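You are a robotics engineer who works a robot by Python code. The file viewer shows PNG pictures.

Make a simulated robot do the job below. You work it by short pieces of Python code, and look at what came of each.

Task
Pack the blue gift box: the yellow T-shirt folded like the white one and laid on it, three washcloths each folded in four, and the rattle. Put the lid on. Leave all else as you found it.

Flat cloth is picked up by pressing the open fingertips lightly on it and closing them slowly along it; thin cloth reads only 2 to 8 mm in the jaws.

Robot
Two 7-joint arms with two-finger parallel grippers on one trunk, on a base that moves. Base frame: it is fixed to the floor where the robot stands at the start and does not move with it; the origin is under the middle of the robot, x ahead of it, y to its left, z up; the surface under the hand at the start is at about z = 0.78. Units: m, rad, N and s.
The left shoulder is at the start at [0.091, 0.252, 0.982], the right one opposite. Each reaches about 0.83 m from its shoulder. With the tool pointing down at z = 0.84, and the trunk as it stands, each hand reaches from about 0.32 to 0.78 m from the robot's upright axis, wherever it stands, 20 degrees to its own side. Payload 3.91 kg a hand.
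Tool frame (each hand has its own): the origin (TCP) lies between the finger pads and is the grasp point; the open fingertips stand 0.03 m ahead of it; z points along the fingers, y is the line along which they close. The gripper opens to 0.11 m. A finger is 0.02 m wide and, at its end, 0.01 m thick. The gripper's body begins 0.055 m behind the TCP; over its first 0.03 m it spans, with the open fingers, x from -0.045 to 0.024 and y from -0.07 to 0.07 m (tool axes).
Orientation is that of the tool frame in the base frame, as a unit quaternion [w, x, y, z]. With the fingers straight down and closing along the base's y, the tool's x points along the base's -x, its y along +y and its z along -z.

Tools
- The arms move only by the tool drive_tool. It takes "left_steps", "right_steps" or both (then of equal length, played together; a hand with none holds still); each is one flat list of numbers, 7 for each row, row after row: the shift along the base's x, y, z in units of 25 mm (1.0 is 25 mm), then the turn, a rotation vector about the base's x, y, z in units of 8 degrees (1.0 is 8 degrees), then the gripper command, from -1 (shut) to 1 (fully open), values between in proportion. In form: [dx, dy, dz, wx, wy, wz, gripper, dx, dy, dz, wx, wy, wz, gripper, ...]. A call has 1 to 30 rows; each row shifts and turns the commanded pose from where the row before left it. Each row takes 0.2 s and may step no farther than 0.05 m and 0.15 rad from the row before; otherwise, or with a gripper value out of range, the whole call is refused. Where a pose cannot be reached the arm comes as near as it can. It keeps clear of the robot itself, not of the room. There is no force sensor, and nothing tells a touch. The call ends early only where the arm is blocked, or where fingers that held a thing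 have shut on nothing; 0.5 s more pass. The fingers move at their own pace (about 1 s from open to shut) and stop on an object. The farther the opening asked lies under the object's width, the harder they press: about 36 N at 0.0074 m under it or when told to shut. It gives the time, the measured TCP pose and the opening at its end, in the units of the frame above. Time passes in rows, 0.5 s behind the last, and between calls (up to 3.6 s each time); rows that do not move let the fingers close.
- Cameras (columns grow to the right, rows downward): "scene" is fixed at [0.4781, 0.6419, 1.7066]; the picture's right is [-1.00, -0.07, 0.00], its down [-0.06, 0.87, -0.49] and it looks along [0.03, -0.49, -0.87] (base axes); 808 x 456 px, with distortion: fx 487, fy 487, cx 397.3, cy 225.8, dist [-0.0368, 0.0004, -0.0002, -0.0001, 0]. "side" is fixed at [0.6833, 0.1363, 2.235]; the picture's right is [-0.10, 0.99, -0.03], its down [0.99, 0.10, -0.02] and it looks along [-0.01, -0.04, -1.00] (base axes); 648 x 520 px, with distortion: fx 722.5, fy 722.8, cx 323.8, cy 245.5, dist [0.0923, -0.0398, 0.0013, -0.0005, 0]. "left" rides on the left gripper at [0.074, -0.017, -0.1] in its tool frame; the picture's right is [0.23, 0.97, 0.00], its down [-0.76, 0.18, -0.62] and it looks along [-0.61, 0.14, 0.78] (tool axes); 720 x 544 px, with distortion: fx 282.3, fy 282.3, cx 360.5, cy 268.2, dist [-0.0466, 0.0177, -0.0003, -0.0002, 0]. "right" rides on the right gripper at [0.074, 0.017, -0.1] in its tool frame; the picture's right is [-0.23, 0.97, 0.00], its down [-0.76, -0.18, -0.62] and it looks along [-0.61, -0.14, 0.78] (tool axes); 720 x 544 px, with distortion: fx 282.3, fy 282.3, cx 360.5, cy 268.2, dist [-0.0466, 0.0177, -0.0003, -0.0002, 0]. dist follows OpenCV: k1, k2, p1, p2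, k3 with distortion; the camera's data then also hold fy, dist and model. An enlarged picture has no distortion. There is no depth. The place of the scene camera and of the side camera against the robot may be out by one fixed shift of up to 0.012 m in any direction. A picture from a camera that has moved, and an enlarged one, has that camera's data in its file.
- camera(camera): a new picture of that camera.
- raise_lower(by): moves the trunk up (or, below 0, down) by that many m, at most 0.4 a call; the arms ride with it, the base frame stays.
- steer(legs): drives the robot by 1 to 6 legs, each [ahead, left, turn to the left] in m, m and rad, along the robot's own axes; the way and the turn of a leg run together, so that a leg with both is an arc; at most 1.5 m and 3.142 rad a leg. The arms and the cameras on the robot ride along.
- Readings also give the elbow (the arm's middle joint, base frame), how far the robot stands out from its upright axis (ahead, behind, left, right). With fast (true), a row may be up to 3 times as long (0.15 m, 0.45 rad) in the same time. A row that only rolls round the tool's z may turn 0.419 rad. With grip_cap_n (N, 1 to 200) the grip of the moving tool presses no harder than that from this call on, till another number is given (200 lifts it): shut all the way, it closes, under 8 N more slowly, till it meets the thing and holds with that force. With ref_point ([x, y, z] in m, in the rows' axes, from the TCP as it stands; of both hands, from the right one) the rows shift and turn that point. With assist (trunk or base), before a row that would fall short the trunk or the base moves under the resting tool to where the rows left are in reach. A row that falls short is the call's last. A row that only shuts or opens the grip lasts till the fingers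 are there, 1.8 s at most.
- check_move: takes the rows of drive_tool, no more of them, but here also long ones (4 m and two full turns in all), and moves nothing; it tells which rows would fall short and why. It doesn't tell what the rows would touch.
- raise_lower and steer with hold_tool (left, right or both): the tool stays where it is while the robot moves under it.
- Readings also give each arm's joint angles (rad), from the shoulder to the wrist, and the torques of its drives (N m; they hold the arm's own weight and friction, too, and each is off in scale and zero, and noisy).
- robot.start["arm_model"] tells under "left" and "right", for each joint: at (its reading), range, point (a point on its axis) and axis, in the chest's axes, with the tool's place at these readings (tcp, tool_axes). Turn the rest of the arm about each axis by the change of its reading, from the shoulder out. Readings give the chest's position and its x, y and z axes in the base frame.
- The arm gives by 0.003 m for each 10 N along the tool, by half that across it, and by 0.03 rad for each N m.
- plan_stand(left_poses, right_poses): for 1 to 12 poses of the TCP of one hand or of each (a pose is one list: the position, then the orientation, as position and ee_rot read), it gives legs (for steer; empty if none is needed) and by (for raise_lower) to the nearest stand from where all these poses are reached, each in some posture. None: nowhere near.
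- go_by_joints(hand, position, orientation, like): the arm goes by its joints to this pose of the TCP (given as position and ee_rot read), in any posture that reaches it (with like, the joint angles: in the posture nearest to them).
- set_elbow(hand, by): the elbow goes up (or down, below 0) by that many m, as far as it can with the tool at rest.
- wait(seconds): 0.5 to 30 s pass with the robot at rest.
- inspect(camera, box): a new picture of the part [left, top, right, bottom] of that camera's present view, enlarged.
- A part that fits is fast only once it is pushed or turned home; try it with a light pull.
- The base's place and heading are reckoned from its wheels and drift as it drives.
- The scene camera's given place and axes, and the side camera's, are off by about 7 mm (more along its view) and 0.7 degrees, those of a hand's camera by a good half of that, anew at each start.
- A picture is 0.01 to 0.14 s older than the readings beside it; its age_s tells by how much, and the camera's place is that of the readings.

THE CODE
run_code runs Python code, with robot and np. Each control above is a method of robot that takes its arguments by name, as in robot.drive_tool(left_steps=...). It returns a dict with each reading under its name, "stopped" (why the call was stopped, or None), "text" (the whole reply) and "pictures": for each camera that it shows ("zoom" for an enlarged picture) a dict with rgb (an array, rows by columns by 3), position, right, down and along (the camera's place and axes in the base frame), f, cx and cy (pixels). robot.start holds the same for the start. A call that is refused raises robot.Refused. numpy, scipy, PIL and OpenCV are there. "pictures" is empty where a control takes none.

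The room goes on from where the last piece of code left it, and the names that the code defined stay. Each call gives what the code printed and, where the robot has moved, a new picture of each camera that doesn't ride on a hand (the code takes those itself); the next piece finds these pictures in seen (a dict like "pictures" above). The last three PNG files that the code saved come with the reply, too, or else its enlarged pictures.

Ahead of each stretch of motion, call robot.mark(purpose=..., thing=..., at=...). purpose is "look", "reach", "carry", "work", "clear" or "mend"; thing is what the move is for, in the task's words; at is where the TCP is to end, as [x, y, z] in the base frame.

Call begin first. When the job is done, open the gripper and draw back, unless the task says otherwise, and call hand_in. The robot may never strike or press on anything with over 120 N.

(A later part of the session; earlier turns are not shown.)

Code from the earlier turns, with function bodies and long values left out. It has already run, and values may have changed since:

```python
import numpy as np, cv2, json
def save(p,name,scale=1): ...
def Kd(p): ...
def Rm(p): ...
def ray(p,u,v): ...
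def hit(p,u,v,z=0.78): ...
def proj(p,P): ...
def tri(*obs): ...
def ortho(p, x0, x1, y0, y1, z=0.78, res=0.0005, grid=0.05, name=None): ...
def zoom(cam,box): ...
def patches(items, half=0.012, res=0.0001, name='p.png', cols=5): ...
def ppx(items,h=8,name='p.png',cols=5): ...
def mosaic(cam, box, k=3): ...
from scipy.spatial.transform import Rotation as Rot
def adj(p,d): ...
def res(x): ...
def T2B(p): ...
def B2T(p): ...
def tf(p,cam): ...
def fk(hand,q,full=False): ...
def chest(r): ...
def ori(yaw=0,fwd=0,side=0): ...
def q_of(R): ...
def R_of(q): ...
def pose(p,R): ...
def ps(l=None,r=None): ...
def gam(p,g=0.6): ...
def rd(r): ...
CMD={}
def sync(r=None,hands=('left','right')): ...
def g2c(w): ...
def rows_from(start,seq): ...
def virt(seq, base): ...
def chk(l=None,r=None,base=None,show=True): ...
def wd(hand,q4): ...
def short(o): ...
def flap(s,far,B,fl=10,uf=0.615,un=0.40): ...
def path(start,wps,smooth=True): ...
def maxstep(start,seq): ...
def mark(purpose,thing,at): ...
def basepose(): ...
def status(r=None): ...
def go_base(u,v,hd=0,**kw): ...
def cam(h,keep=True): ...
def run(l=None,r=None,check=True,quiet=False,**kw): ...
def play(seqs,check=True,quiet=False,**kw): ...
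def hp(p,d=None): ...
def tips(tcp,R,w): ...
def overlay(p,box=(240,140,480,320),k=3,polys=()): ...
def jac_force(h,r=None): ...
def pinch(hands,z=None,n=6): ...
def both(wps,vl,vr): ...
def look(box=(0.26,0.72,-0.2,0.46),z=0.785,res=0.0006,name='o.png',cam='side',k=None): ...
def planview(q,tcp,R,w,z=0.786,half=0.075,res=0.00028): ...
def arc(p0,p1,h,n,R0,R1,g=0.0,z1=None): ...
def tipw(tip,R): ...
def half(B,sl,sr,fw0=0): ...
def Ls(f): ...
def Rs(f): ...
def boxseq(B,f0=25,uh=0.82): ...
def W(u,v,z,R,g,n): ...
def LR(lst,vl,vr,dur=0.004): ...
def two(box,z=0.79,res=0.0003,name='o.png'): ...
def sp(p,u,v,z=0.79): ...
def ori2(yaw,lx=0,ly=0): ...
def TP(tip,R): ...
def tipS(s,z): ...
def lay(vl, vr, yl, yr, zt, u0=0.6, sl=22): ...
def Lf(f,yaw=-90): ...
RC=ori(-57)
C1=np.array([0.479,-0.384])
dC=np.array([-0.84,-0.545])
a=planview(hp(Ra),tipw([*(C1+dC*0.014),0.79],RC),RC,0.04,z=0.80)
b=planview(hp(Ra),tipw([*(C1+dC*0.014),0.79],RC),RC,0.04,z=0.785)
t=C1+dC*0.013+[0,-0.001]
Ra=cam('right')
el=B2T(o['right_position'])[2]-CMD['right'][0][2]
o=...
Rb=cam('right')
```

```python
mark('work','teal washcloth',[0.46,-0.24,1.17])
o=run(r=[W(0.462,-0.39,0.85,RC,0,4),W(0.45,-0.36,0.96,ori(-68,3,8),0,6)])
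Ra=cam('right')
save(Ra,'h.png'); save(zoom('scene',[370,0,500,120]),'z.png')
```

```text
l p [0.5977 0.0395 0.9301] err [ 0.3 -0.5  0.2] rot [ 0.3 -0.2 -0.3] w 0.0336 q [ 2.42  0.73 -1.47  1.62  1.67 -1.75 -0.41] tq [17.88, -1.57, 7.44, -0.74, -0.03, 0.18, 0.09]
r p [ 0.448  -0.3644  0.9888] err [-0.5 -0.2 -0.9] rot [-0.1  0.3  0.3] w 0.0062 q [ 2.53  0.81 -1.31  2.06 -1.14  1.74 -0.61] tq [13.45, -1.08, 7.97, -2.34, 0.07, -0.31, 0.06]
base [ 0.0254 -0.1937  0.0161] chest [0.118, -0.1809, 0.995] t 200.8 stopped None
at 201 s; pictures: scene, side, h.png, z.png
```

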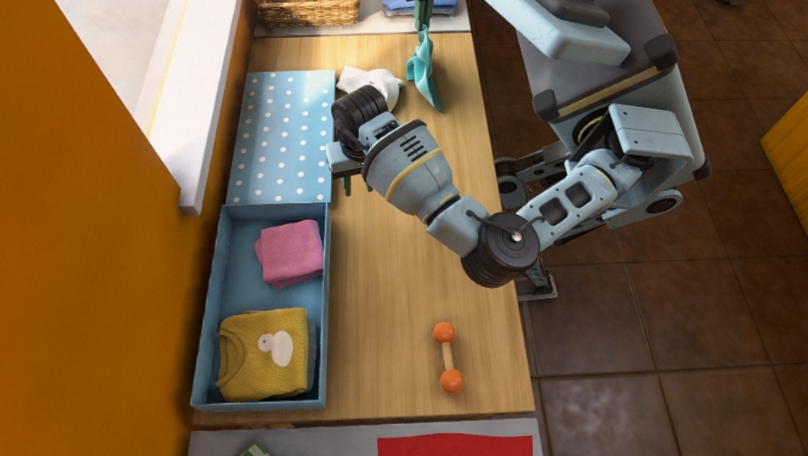

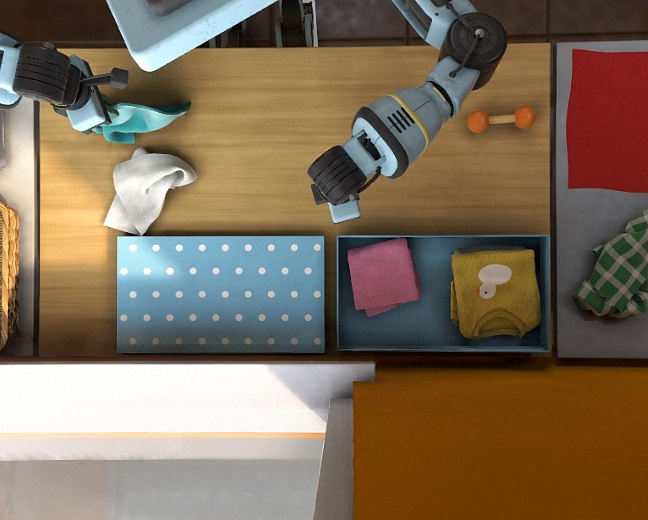

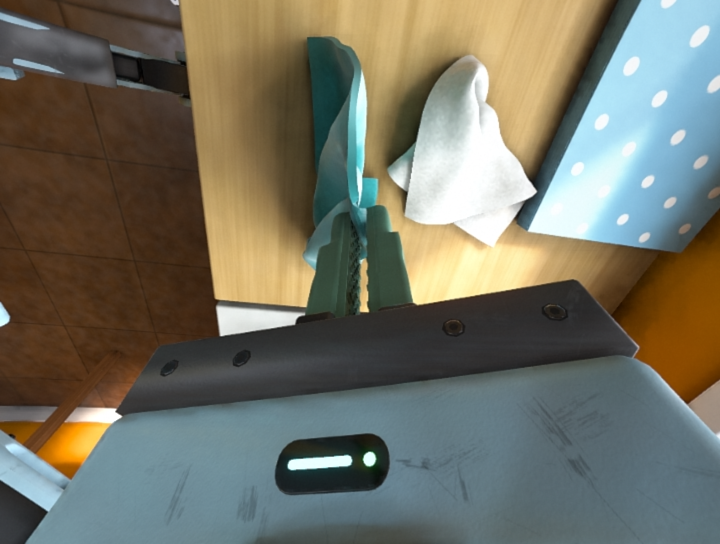

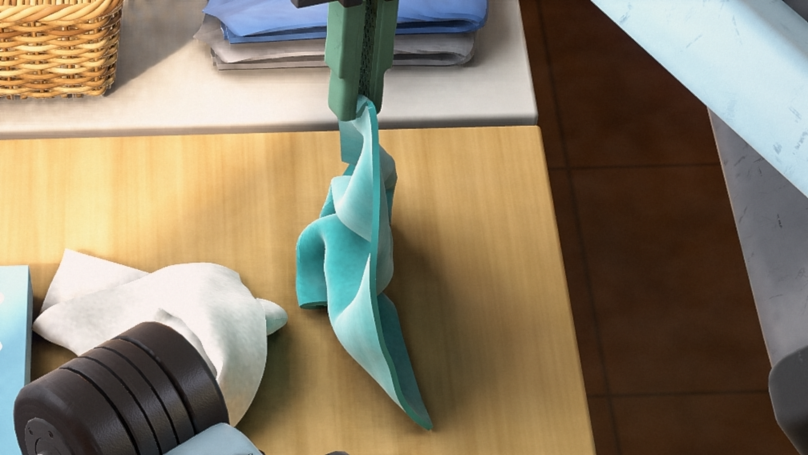

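```python
zs=tf(zoom('side',[90,80,210,160]),'side'); zc=tf(zoom('scene',[395,20,465,120]),'scene'); zr=zoom('right',[280,10,420,150])
save(zs,'a.png',1.2); save(zc,'b.png',1.2); save(zr,'c.png')
```

```text
at 201 s; pictures: a.png, b.png, c.png
```

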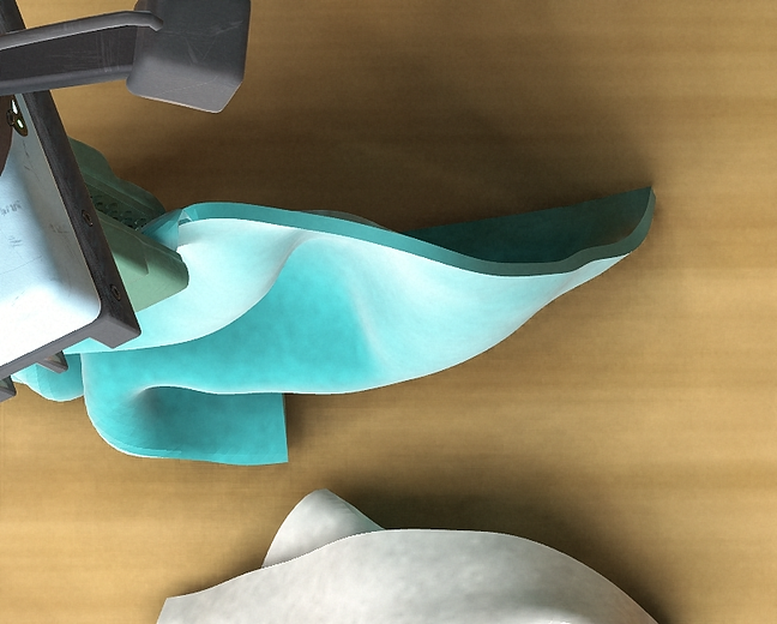

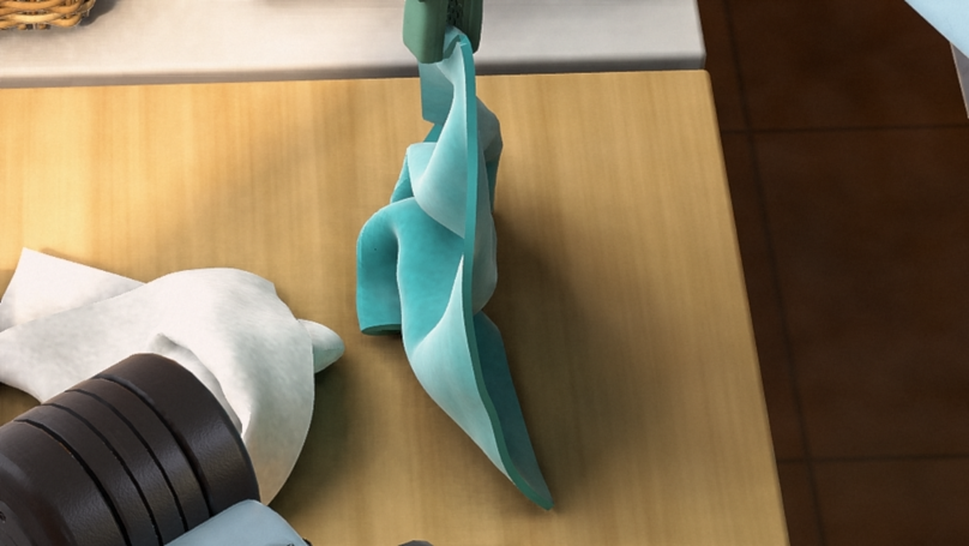

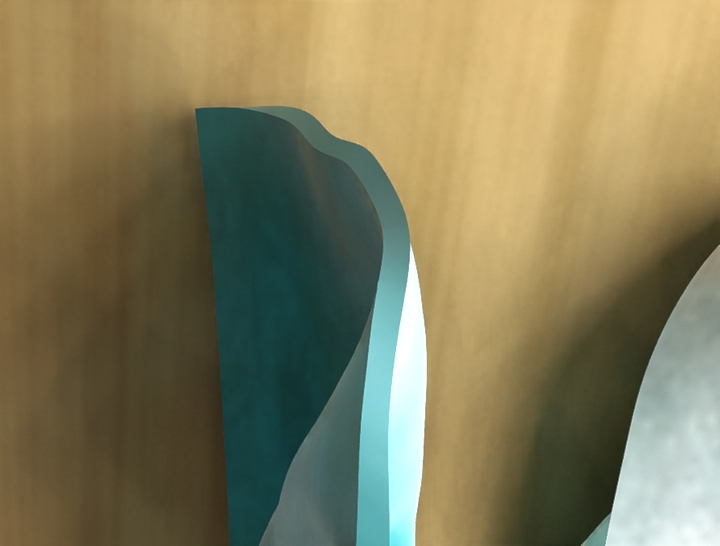

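```python
def curve3d(pa,pts,pb,poly,z0=0.77,z1=1.2):
    poly=np.array(poly,float); t=np.r_[0,np.cumsum(np.linalg.norm(np.diff(poly,axis=0),axis=1))]
    tt=np.linspace(0,t[-1],600); Q=np.stack([np.interp(tt,t,poly[:,i]) for i in range(2)],1); out=[]
    for uv in pts:
        zz=np.arange(z0,z1,0.001); o_,r_=ray(pa,*uv); P=o_+np.outer((zz-o_[2])/r_[2],r_)
        d=np.linalg.norm(proj(pb,P)[:,None]-Q[None],axis=2).min(1); i=d.argmin(); out.append(P[i]); print(P[i],round(d[i],1))
    return np.array(out)
zrp=dict(zr); zrp.update(hand='right',R=Ra['R']); zrp=hp(zrp)
print('C2',tri((zs,652/1.2,188/1.2),(zc,552/1.2,508/1.2),(zrp,197,108)))
E=curve3d(zs,np.array([(653,205),(640,228),(622,244),(580,266),(520,270),(440,248),(340,222)])/1.2,zrp,[(197,108),(260,106),(305,120),(325,143),(355,153),(385,200),(397,245),(385,320),(374,420),(372,540)])
```

```text
C2 (array([ 0.3976, -0.2618,  0.783 ]), [0.0007495824198669445, 0.0010544756464082533, 0.0008124952370547389])
[ 0.4038 -0.2608  0.789 ] 0.9
[ 0.4137 -0.2617  0.803 ] 0.1
[ 0.4211 -0.2642  0.816 ] 0.7
[ 0.4325 -0.271   0.841 ] 0.8
[ 0.4393 -0.2814  0.871 ] 1.0
[ 0.4396 -0.2954  0.906 ] 0.7
[ 0.4385 -0.3148  0.938 ] 0.8
at 201 s; pictures: none, as the robot has not moved
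```

```python
Lside=ori(-90,0,-68)
o=run([W(0.54,0.0,0.93,ori(-85,2,-35),0.05,6),W(0.48,-0.06,0.93,Lside,0.07,7)],[W(0.455,-0.33,1.07,ori(-78,10,14),0,6),W(0.48,-0.26,1.145,ori(-88,15,22),0,7)])
rd(robot.wait(seconds=0.5))
La=cam('left');Ra=cam('right')
save(np.hstack([La['rgb'],Ra['rgb']]),'h.png')
zs=tf(zoom('side',[130,80,290,200]),'side'); zc=tf(zoom('scene',[350,0,480,170]),'scene')
save(zs,'a.png'); save(zc,'b.png')
```

```text
l p [ 0.4804 -0.0328  0.9419] err [ 0.4 -0.6  0.7] rot [ 0.1 -0.2  0.2] w 0.0706 q [ 1.88  1.17 -1.08  2.08  2.39 -0.9  -0.91] tq [11.79, 2.6, 7.7, 0.04, 0.71, 0.65, 0.08]
r p [ 0.4718 -0.2706  1.1716] err [-0.6  0.5 -0.2] rot [-0.2 -0.1  0.2] w 0.0042 q [ 2.8   0.52 -1.2   1.62 -1.11  1.7  -0.27] tq [13.74, -0.17, 7.25, -2.7, -0.13, -0.51, 0.11]
base [ 0.0254 -0.1938  0.0161] chest [0.1178, -0.181, 0.996] t 204.5 stopped None
at 206 s; pictures: scene, side, h.png, a.png, b.png
```

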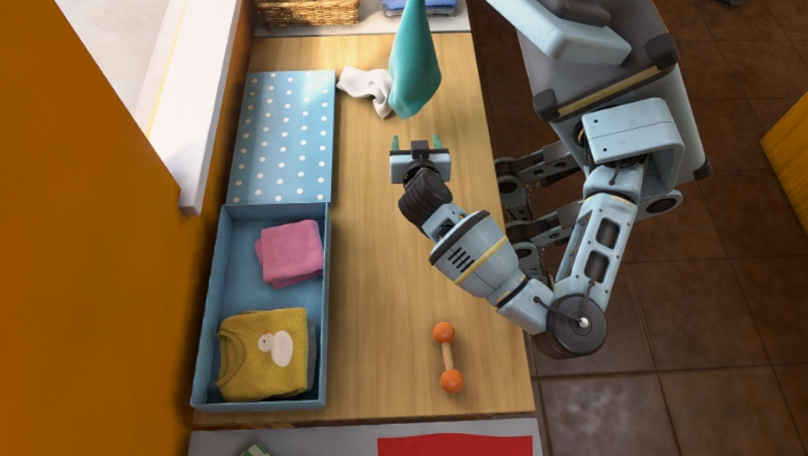

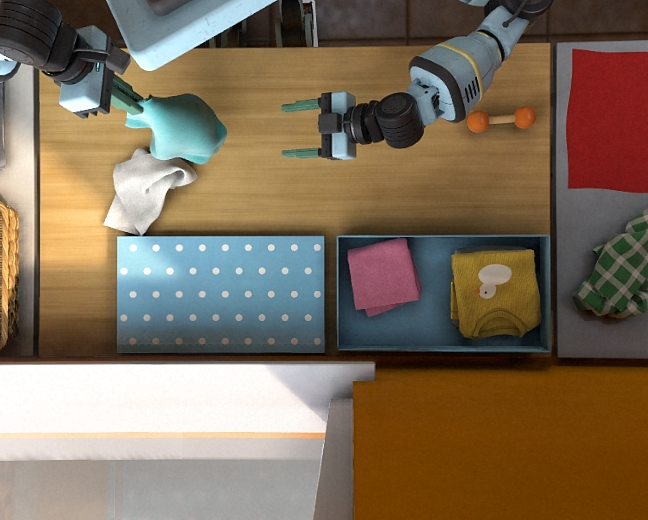

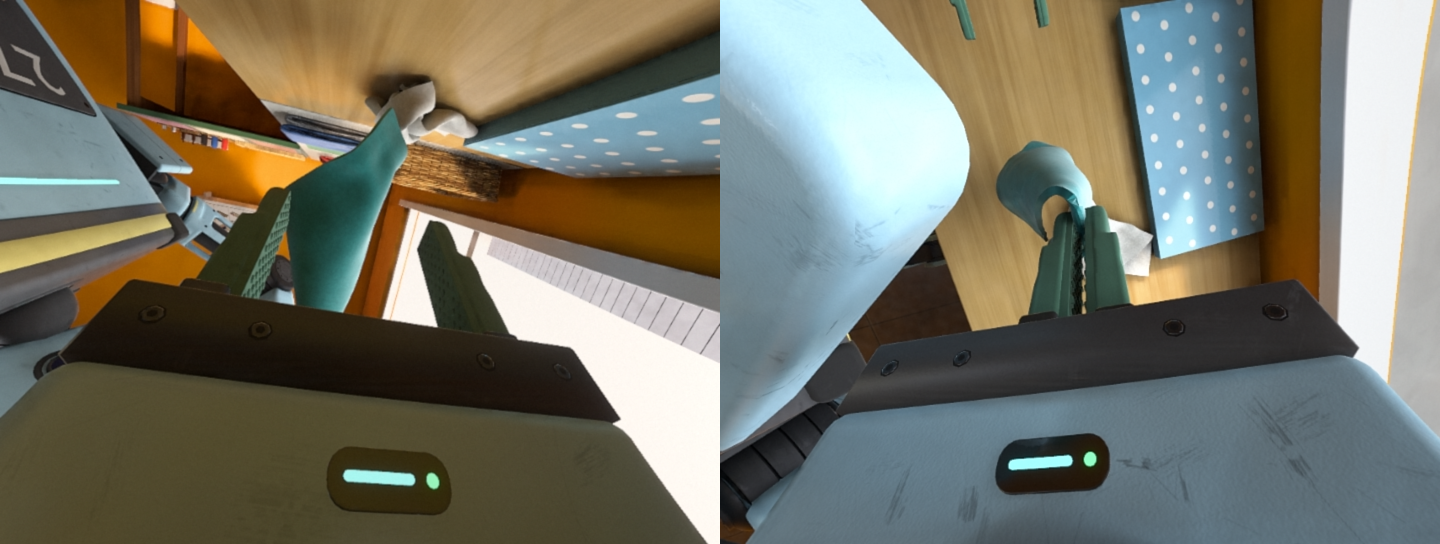

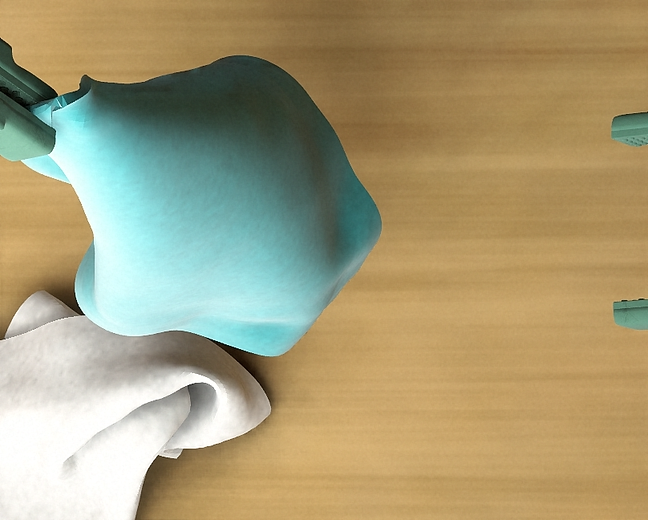

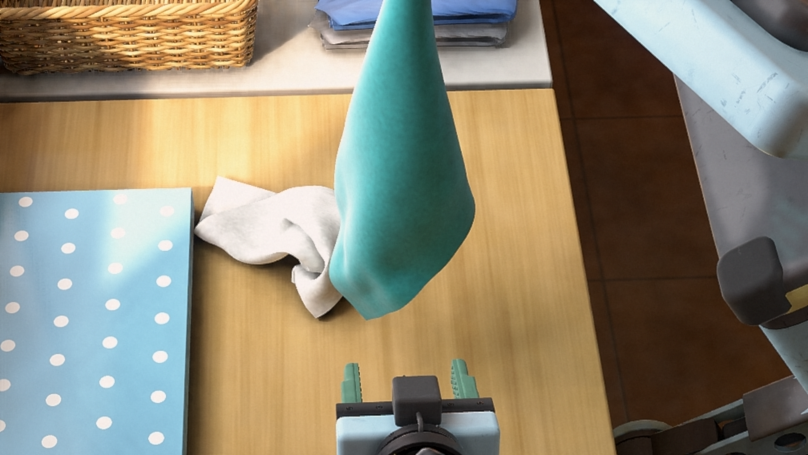

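```python
zr=zoom('right',[255,125,405,265]); save(gam(zr,0.8),'a.png')
zl=zoom('left',[260,80,440,320]); save(gam(zl,0.7),'b.png')
```

```text
at 210 s; pictures: a.png, b.png
```

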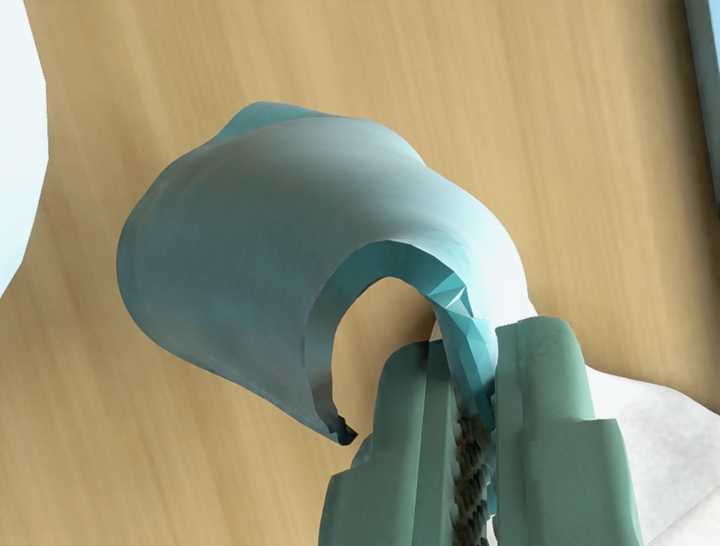

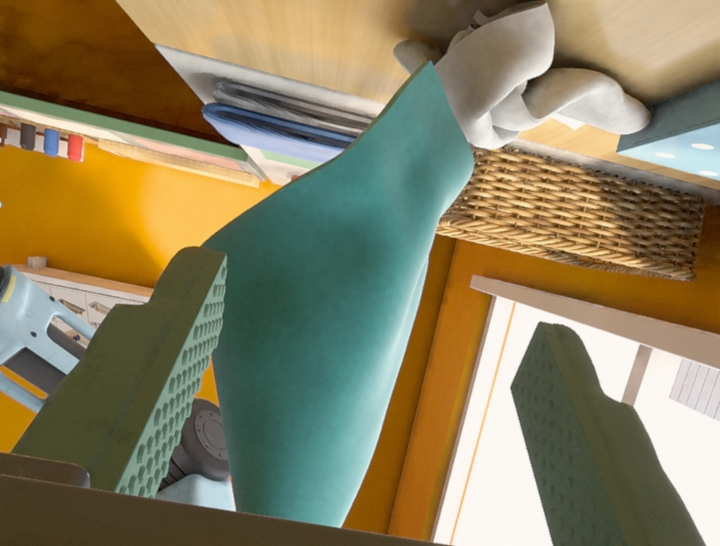

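```python
def hz(z,ref): q=dict(z); q.update(hand=ref['hand'],R=ref['R']); return hp(q)
zrp=hz(zr,Ra)
for z in (0.90,0.92,0.94,1.0,1.1): print(z,hit(zrp,350,440,z),proj(zs,hit(zrp,350,440,z))[0], 'bulge',hit(zrp,118,265,z))
print('bottom',tri((hz(zl,La),431,60),(zc,366,319)))
Rnow=CMD['right'][1]
for ang,pos in [(-135,[0.54,-0.30,1.145]),(-135,[0.56,-0.27,1.145]),(-110,[0.55,-0.27,1.145])]:
    seq=[TP(np.array([0.48,-0.26,1.145])*(1-s)+np.array(pos)*s,Rot.from_euler('z',ang*s,degrees=True).as_matrix()@Rnow) for s in (0.25,0.5,0.75,1)]
    print(ang,pos,short(chk(r=seq,show=False))[:250])
```

```text
0.9 [ 0.4667 -0.2962  0.9   ] [116.1826 202.1038] bulge [ 0.407  -0.2202  0.9   ]
0.92 [ 0.4661 -0.2934  0.92  ] [110.746  193.0625] bulge [ 0.4095 -0.2212  0.92  ]
0.94 [ 0.4655 -0.2905  0.94  ] [105.1424 183.7436] bulge [ 0.412  -0.2222  0.94  ]
1.0 [ 0.4639 -0.2818  1.    ] [ 87.2492 153.9868] bulge [ 0.4195 -0.2253  1.    ]
1.1 [ 0.461  -0.2674  1.1   ] [53.2507 97.4465] bulge [ 0.4319 -0.2303  1.1   ]
bottom (array([ 0.5007, -0.2025,  0.8332]), [0.005985495931669414, 0.0059854959316692135])
-135 [0.54, -0.3, 1.145] r:row 1, 2, 3, 4 (row 1: the arm would meet the robot's body; short by 0.007 m and 0.384 rad
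-135 [0.56, -0.27, 1.145] r:row 1, 2, 3, 4 (row 1: the arm would meet the robot's body; short by 0.011 m and 0.419 rad
-110 [0.55, -0.27, 1.145] r:row 1, 2, 3, 4 (row 1: the arm would meet the robot's body; short by 0.008 m and 0.297 rad
at 210 s; pictures: scene, side
```

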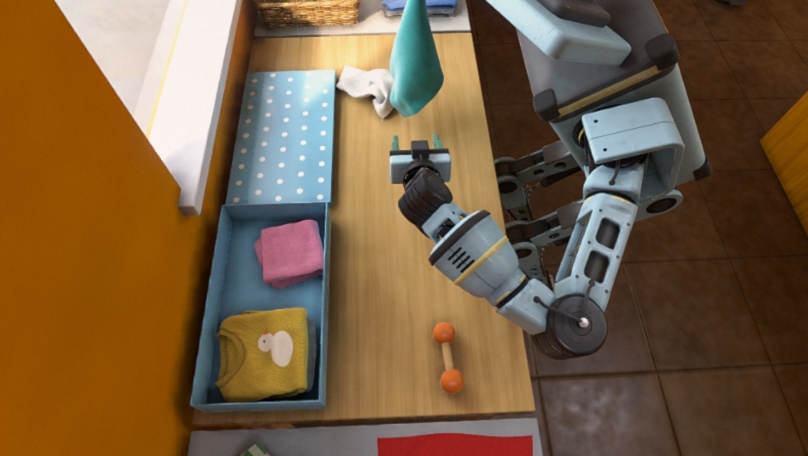

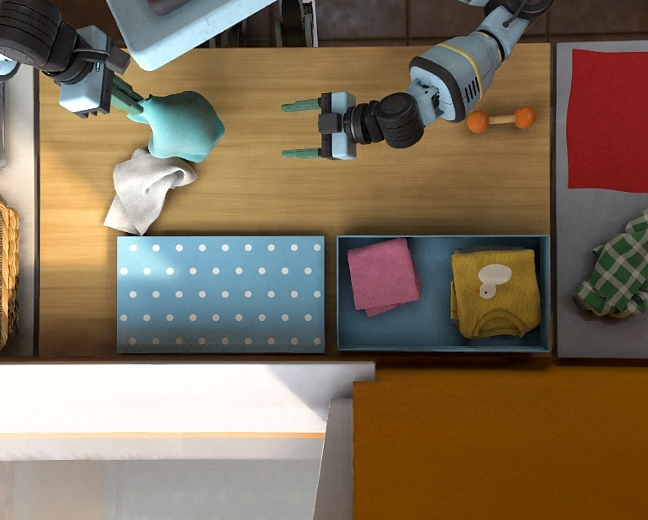

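```python
Rr=ori(-212,15,22)
o=run(r=[W(0.50,-0.24,1.15,Rr,0,15)])
rd(robot.wait(seconds=1.5))
La=cam('left');Ra=cam('right')
save(np.hstack([La['rgb'],Ra['rgb']]),'h.png')
zs=tf(zoom('side',[130,80,290,200]),'side'); zc=tf(zoom('scene',[350,0,480,170]),'scene')
save(zs,'a.png'); save(zc,'b.png')
```

```text
NOT RUN (stride 1) right hand would fall short: row 3, 4, 5, 6, 7, 8, 9, 10, 11, 12, 13, 14, 15 (row 3: the arm would meet the robot's body; short by 0.002 m and 0.14 rad; another posture of the arm reaches the last pose; with assist the robot looks for a place from which the rows are in reach)
Traceback (most recent call last):
  File "code85", line 3, in <module>
    o=run(r=[W(0.50,-0.24,1.15,Rr,0,15)])
  File "code16", line 11, in run
    return play(seqs,check,quiet,**kw)
  File "code16", line 22, in play
    print('NOT RUN (stride %d)'%k,o['text']); raise RuntimeError('unreachable')
                                              ^^^^^^^^^^^^^^^^^^^^^^^^^^^^^^^^^
RuntimeError: unreachable
at 210 s; pictures: scene, side
```

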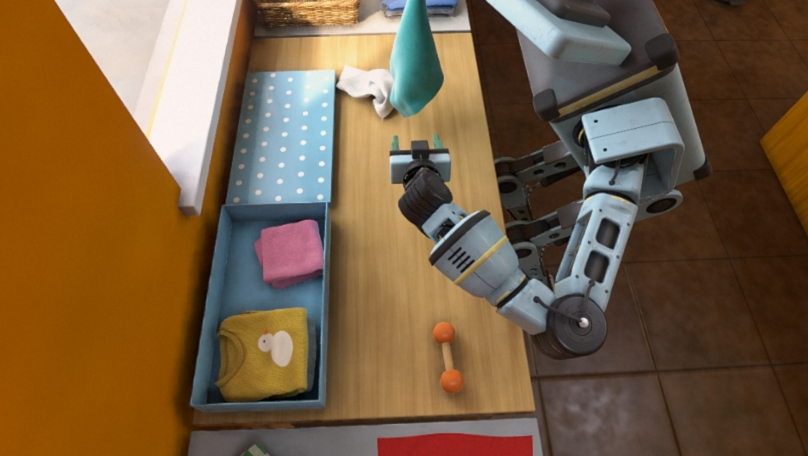

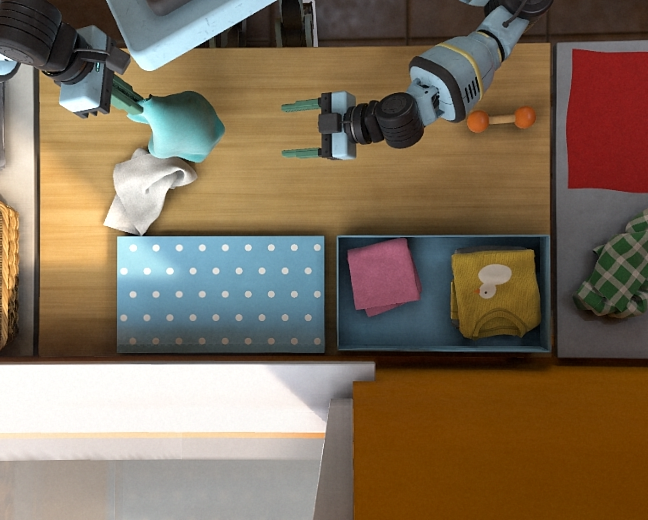

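```python
for u1,v1,f,s in [(0.55,-0.25,15,22),(0.58,-0.24,18,22),(0.57,-0.24,15,30)]:
    wps=[W(0.48+(u1-0.48)*0.7,-0.26,1.148,ori(-118,f,s),0,5),W(u1,v1,1.15,ori(-212,f,s),0,12)]
    print(u1,v1,f,s,short(chk(r=path(CMD['right'],wps),show=False))[:200])
```

```text
0.55 -0.25 15 22 OK
0.58 -0.24 18 22 OK
0.57 -0.24 15 30 OK
at 210 s; pictures: scene, side
```

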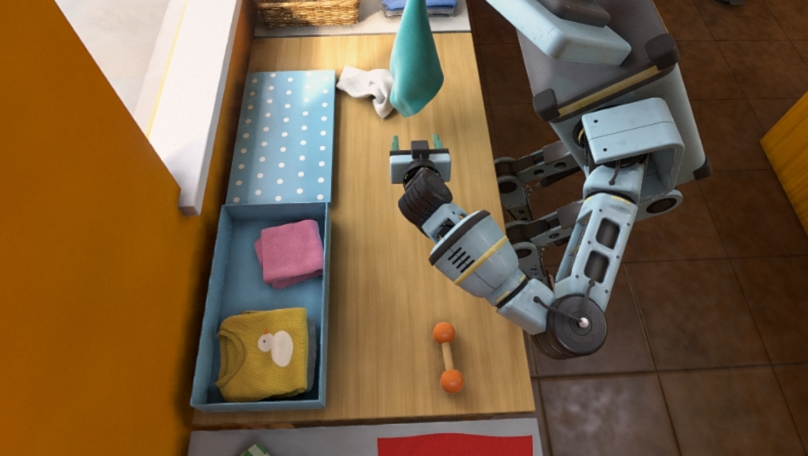

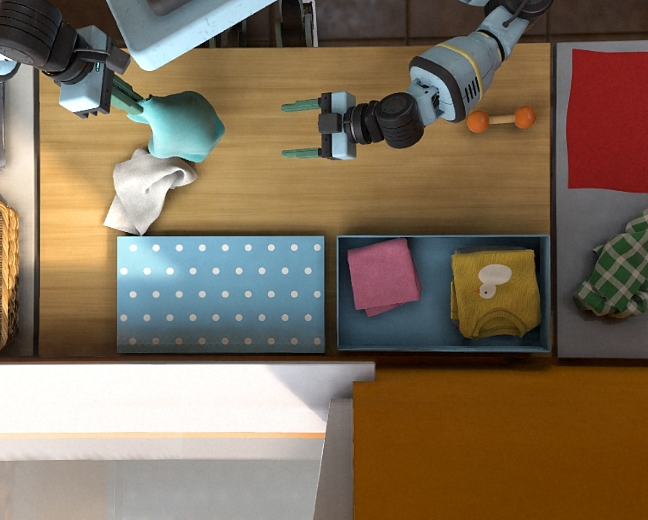

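```python
o=run(r=[W(0.53,-0.255,1.15,ori(-118,15,22),0,5),W(0.555,-0.235,1.155,ori(-212,15,22),0,12)])
rd(robot.wait(seconds=1.0))
La=cam('left');Ra=cam('right')
save(np.hstack([La['rgb'],Ra['rgb']]),'h.png')
zs=tf(zoom('side',[130,100,290,220]),'side'); zc=tf(zoom('scene',[320,0,450,170]),'scene')
save(zs,'a.png'); save(zc,'b.png')
```

```text
l p [ 0.4806 -0.0328  0.9419] err [ 0.6 -0.6  0.7] rot [ 0.1 -0.1  0. ] w 0.0706 q [ 1.88  1.17 -1.08  2.08  2.39 -0.91 -0.91] tq [12.33, 3.15, 7.45, 0.29, 0.64, 0.73, 0.11]
r p [ 0.5476 -0.246   1.1813] err [ 0.2  0.1 -0.5] rot [-0.2 -0.   0.1] w 0.0039 q [ 2.81  0.36 -1.3   1.29 -1.17  1.69  1.69] tq [16.03, 0.59, 6.63, -1.59, 0.06, -0.54, 0.09]
base [ 0.0253 -0.1937  0.0161] chest [0.1181, -0.1808, 0.9954] t 213.7 stopped None
at 216 s; pictures: scene, side, h.png, a.png, b.png
```

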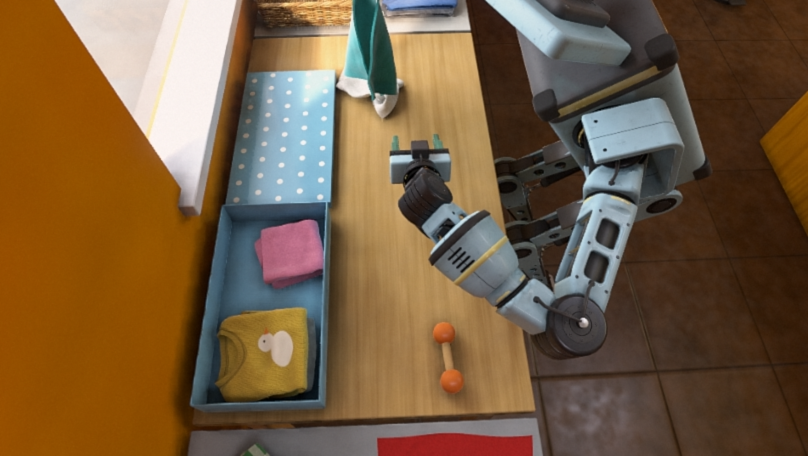

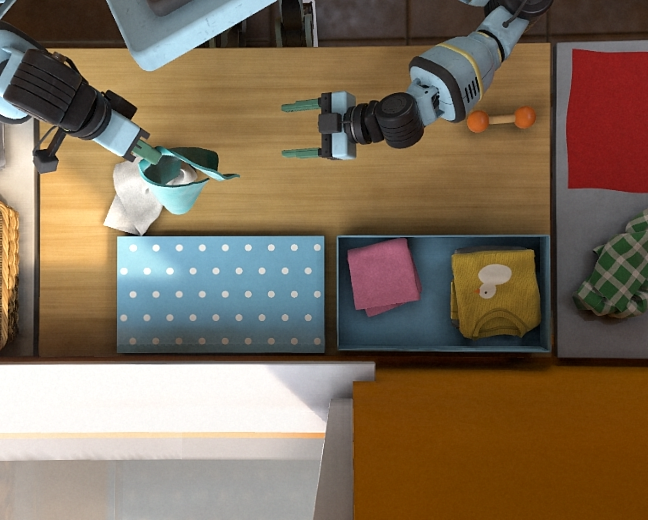

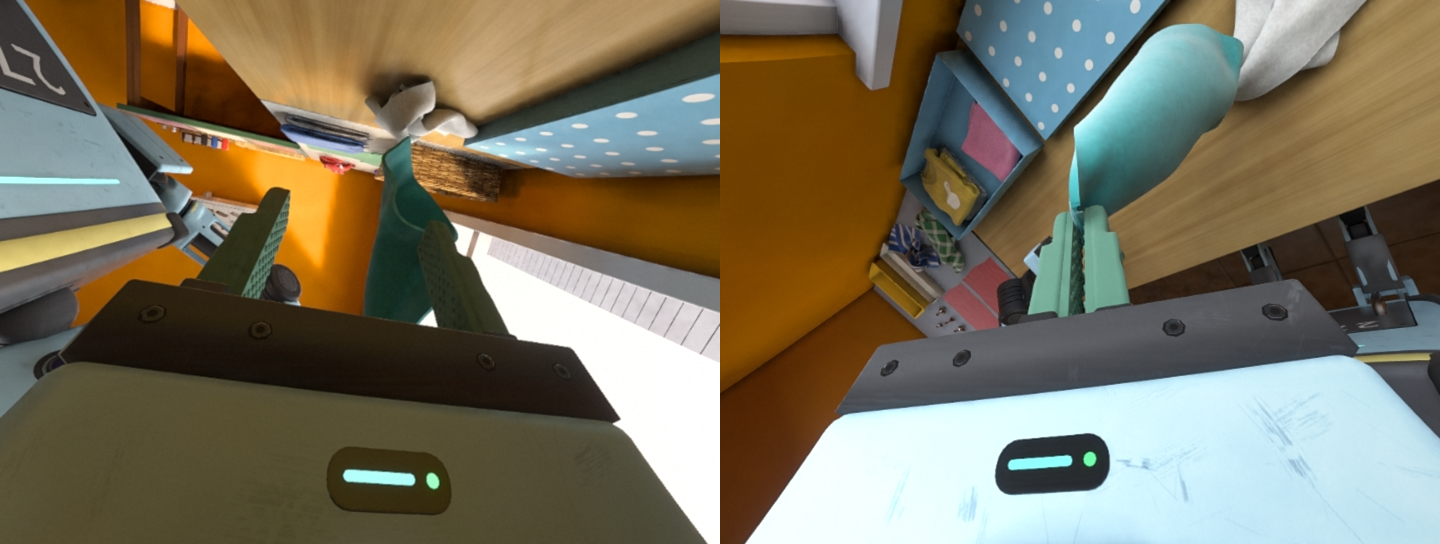

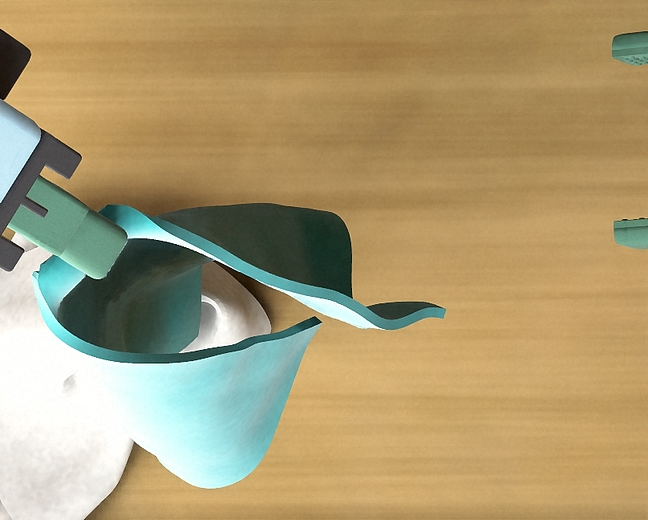

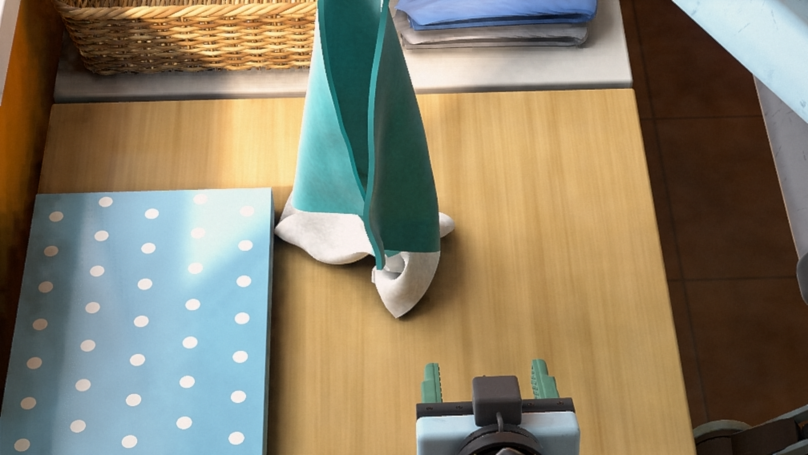

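```python
Pc,e=tri((zs,444,313),(zc,380,269)); print('corner',Pc,e)
print('other',tri((zs,320,321),(zc,364,214)))
E=curve3d(zs,[(425,312),(400,323),(380,324),(350,301),(300,287),(250,267),(200,243)],zc,[(380,269),(379,245),(371,228),(366,210),(369,190),(373,160),(371,110),(374,60),(385,0)])
print('lower edge',tri((zs,340,213),(zc,438,251)))
zl=zoom('left',[340,120,500,330]); save(gam(zl,0.6),'b.png'); print(proj(hz(zl,La),Pc))
```

```text
corner [ 0.5618 -0.1359  0.9633] [0.0004886677411021892, 0.0004886677411020939]
other (array([ 0.5697, -0.1875,  0.9722]), [0.0032283749791299256, 0.0032283749791300444])
[ 0.5615 -0.1446  0.96  ] 0.1
[ 0.564  -0.1591  0.939 ] 2.6
[ 0.5632 -0.17    0.928 ] 1.3
[ 0.5648 -0.1639  1.032 ] 0.0
[ 0.5627 -0.1781  1.064 ] 0.2
[ 0.5595 -0.1896  1.103 ] 0.1
[ 0.5535 -0.2031  1.128 ] 0.2
lower edge (array([ 0.514 , -0.1876,  0.929 ]), [0.0003594047972424179, 0.0003594047972423587])
[[396.3083 386.67  ]]
at 220 s; pictures: b.png
```

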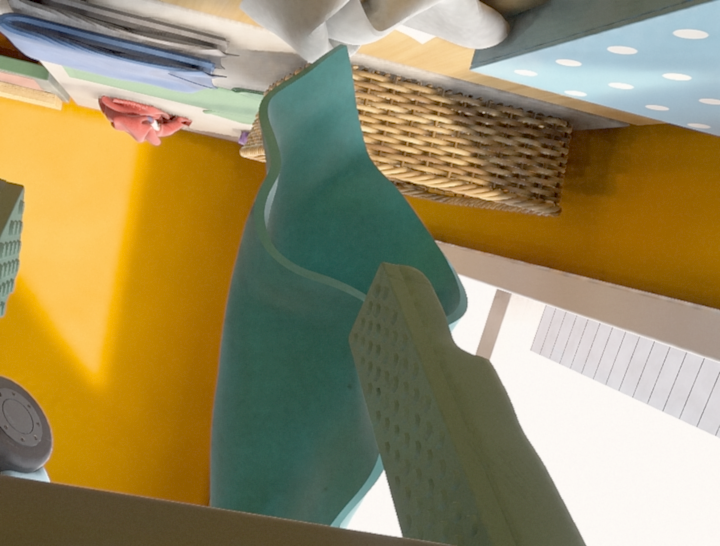

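```python
mark('reach','teal washcloth',[0.562,-0.13,0.972])
Lair=Rot.from_euler('z',-14,degrees=True).as_matrix()@ori(-90,0,-78)
print(Lair[:,2],Lair[:,1])
o=run([W(0.56,-0.085,0.968,Lair,0.06,5),W(0.555,-0.156,0.967,Lair,0.055,6)])
La=cam('left')
zs=tf(zoom('side',[180,130,290,220]),'side'); zc=tf(zoom('scene',[335,50,415,140]),'scene')
save(np.hstack([overlay(La,k=3)]),'h.png'); save(zs,'a.png'); save(zc,'b.png')
```

```text
[-0.2366 -0.9491 -0.2079] [ 0.9703 -0.2419 -0.    ]
l p [ 0.5623 -0.1285  0.9743] err [ 0.2 -0.9  1.1] rot [ 0.2 -0.   0. ] w 0.0566 q [ 1.92  0.66 -1.05  1.58  2.48 -1.13 -1.08] tq [17.91, 1.17, 7.68, 2.15, 0.74, 0.69, 0.12]
r p [ 0.5475 -0.2459  1.1809] err [ 0.1  0.2 -0.9] rot [-0.2 -0.   0.2] w 0.0039 q [ 2.81  0.36 -1.3   1.29 -1.17  1.69  1.68] tq [16.26, 0.66, 6.87, -2.17, 0.07, -0.51, 0.18]
base [ 0.0254 -0.1937  0.0161] chest [0.1181, -0.1808, 0.9956] t 222.6 stopped None
at 223 s; pictures: scene, side, h.png, a.png, b.png
```

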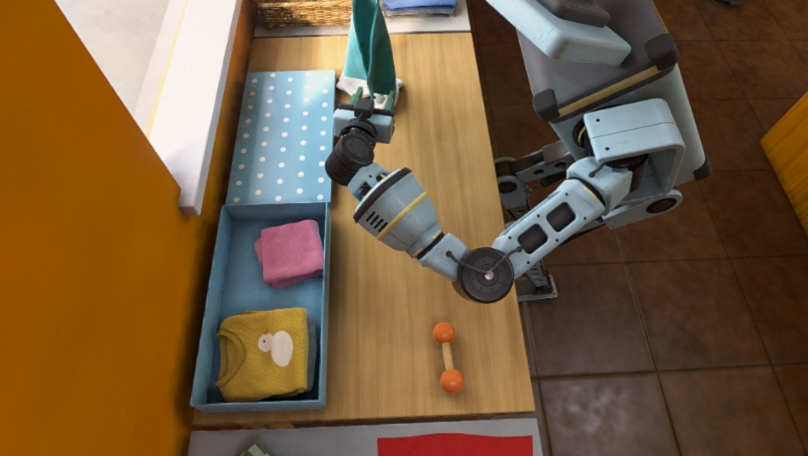

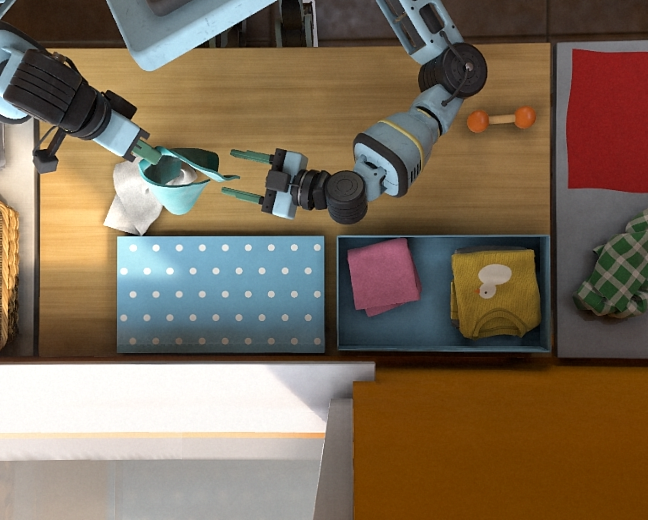

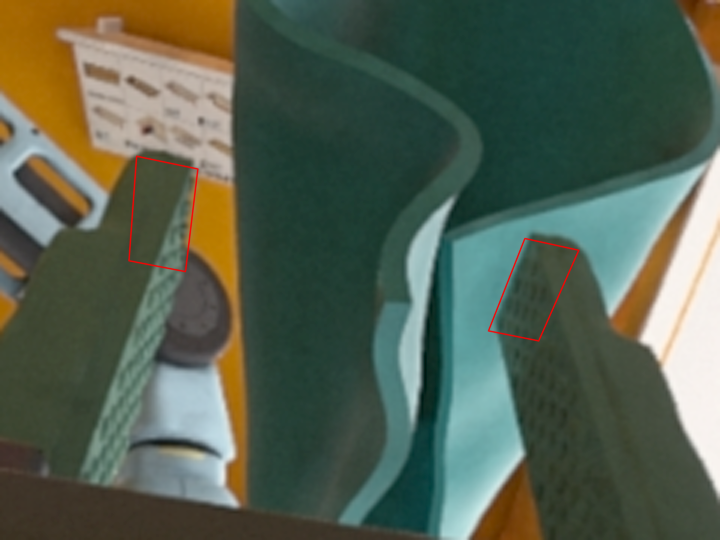

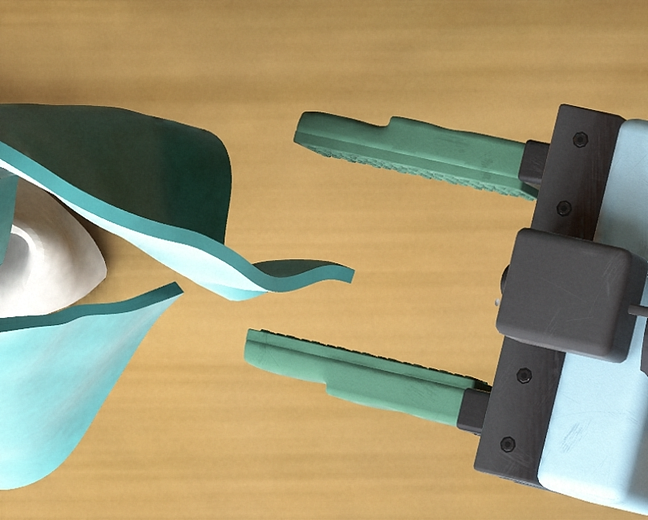

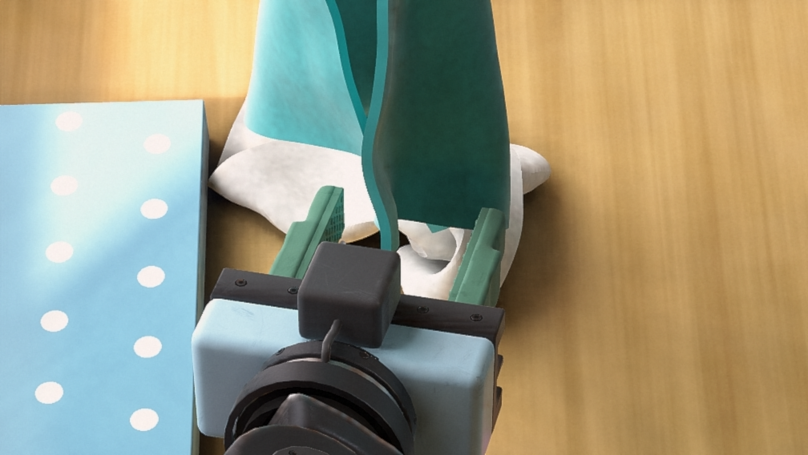

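```python
o=run([W(0.560,-0.157,0.965,Lair,0.015,4),W(0.560,-0.157,0.965,Lair,0.0,1),W(0.560,-0.157,0.965,Lair,0.0,1)])
assert o['left_grip_width']>0.0015
mark('work','teal washcloth',[0.48,-0.205,1.075])
o=run([W(0.53,-0.06,1.01,ori(-97,0,-48),0,7),W(0.485,0.012,1.05,ori(-95,3,-20),0,7)],[W(0.53,-0.205,1.10,ori(-222,10,22),0,7),W(0.485,-0.198,1.05,ori(-232,3,22),0,7)])
La=cam('left');Ra=cam('right')
save(np.hstack([La['rgb'],Ra['rgb']]),'h.png')
zs=tf(zoom('side',[170,70,350,200]),'side'); zc=tf(zoom('scene',[340,50,490,230]),'scene')
save(zs,'a.png'); save(zc,'b.png')
```

```text
l p [ 0.5674 -0.1291  0.9721] err [ 0.3 -0.6  0.9] rot [ 0.1  0.  -0.1] w 0.0028 q [ 1.92  0.65 -1.04  1.56  2.48 -1.14 -1.08] tq [18.43, 0.66, 7.66, 1.82, 0.84, 0.58, 0.12]
r p [ 0.5476 -0.2461  1.1809] err [ 0.2  0.  -0.9] rot [-0.2 -0.   0.2] w 0.0039 q [ 2.81  0.36 -1.3   1.29 -1.17  1.69  1.68] tq [16.61, 0.39, 6.81, -2.14, 0.04, -0.47, 0.11]
base [ 0.0254 -0.1937  0.0161] chest [0.1181, -0.1809, 0.9956] t 224.4 stopped None
l p [0.4838 0.0205 1.0792] err [ 0.3 -1.7  1. ] rot [0.5 0.1 0.1] w 0.0028 q [ 2.6   0.87 -1.22  1.77  2.13 -1.8  -0.54] tq [13.78, -1.81, 6.6, -2.22, 0.14, 0.49, 0.12]
r p [ 0.4832 -0.209   1.0763] err [-0.3  0.3 -1.5] rot [-0.  -0.   0.3] w 0.0039 q [ 2.69  0.42 -1.35  1.65 -1.05  1.53  2.28] tq [15.84, 0.86, 7.85, -2.81, 0.2, -0.26, 0.14]
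base [ 0.0253 -0.1937  0.0161] chest [0.1181, -0.181, 0.9957] t 227.9 stopped None
at 229 s; pictures: scene, side, h.png, a.png, b.png
```

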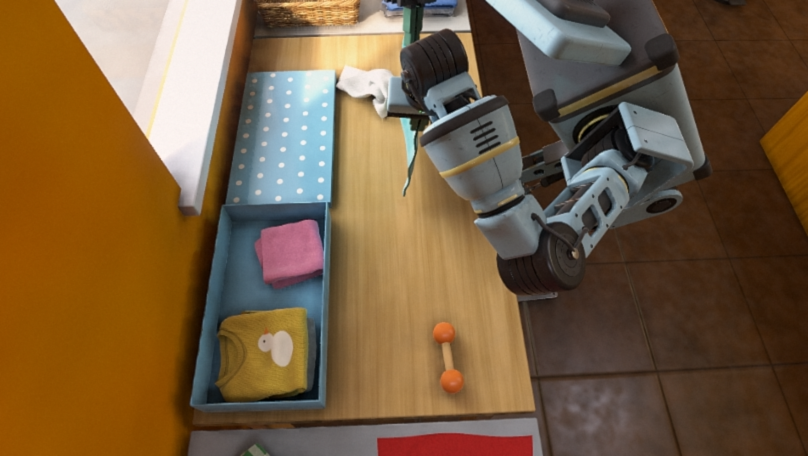

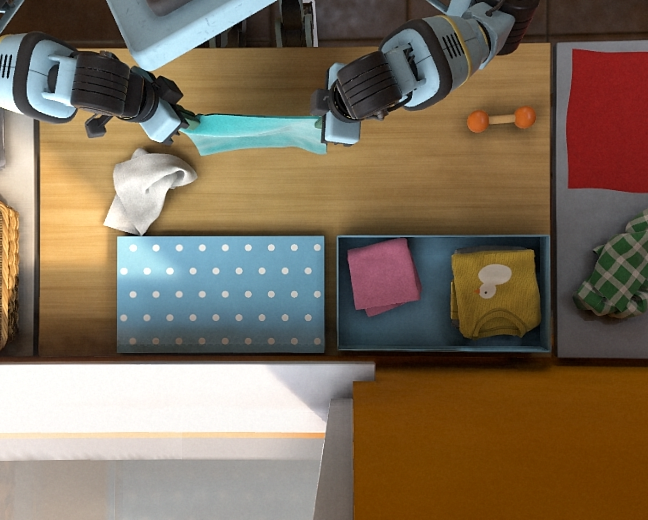

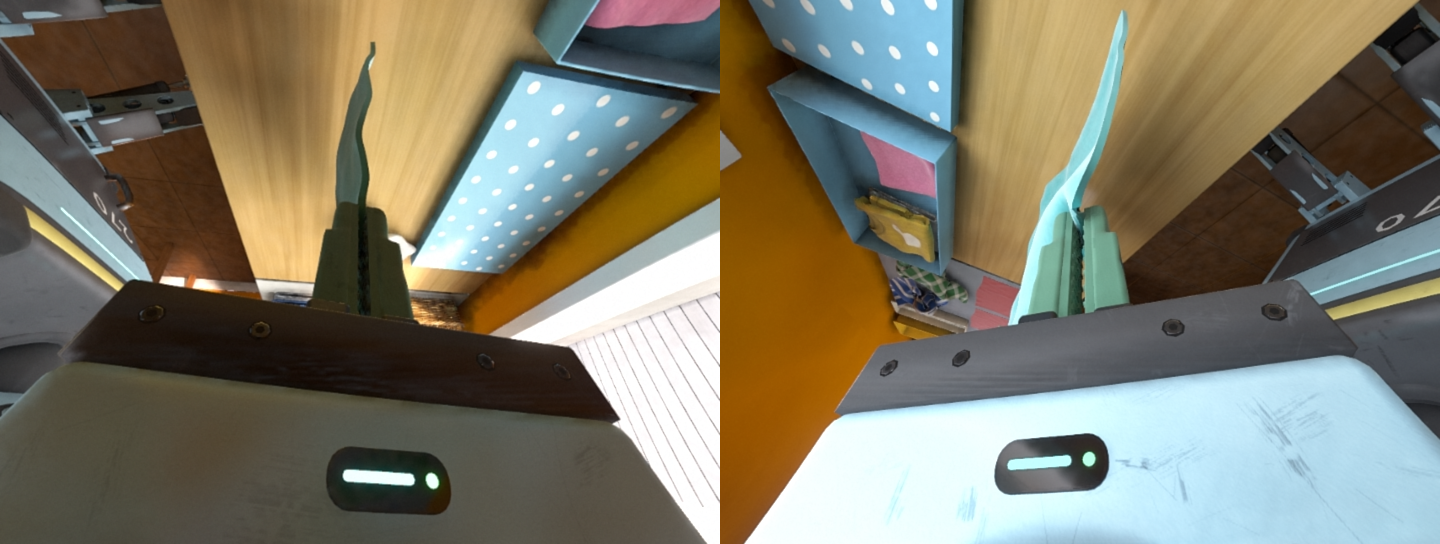

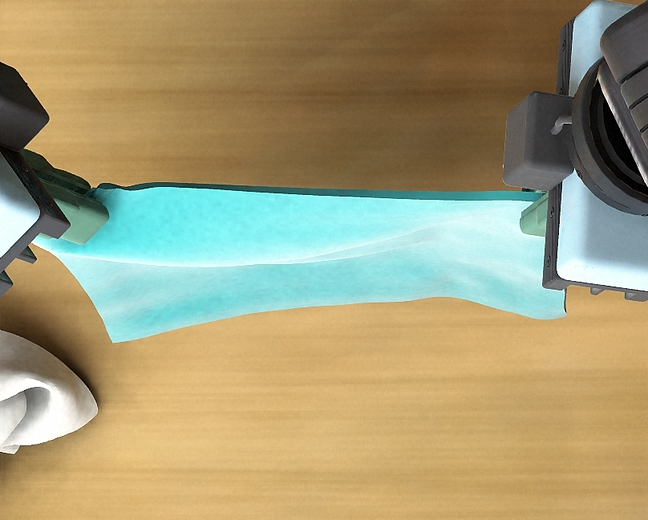

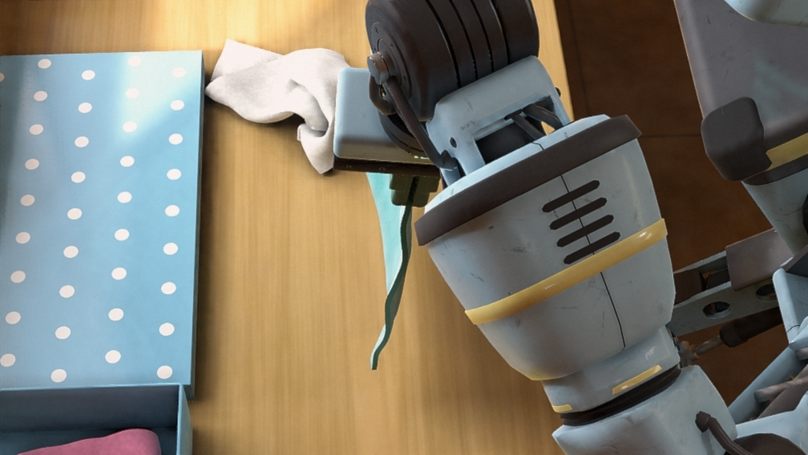

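```python
print('L',tri((zs,565,316),(zc,374,370),(hp(La),374,42)),'R',tri((zs,113,342),(hp(Ra),403,10)))
def lay2(vl,vr,yl,yr,zt,u0=0.60,sl=18):
    L=zt-0.785
    lst=[(u0-0.03,zt+0.03,12,4),(u0,zt+0.010,15,3),(u0-0.022,zt-0.014,15,3),(u0-0.07,zt-0.058,12,4),(u0-0.155,0.785+L*0.46,5,7)]
    return [W(u,vl,z,ori(yl,f,-sl),0,n) for u,z,f,n in lst],[W(u,vr,z,ori(yr,f,sl),0,n) for u,z,f,n in lst]
mark('work','teal washcloth',[0.45,-0.19,0.92])
o=run(*lay2(0.026,-0.181,-90,-245,1.016))
La=cam('left');Ra=cam('right')
p=look((0.38,0.68,-0.28,0.12),res=0.0005)
```

```text
L (array([0.5051, 0.0131, 0.824 ]), [0.0007273147400269123, 0.0055389209578903115, 0.004840649391348464]) R (array([ 0.5136, -0.2288,  0.838 ]), [0.005141162695997459, 0.005141162695997482])
l p [0.4427 0.0341 0.9201] err [ 0.3 -1.1  0.4] rot [ 0.1  0.1 -0.4] w 0.0028 q [ 2.36  1.14 -1.34  2.24  1.91 -1.5  -0.43] tq [12.05, -0.94, 6.9, -1.64, 0.2, 0.28, 0.11]
r p [ 0.4415 -0.1908  0.9181] err [-1.  -0.5 -1.6] rot [ 0.1 -0.1 -0.1] w 0.0039 q [ 2.55  0.44 -1.56  2.05 -1.33  1.25  2.77] tq [15.64, 0.63, 8.5, -2.21, 0.18, -0.15, 0.04]
base [ 0.0254 -0.1937  0.0161] chest [0.1181, -0.1809, 0.9956] t 234.0 stopped None
at 234 s; pictures: scene, side, o.png
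```

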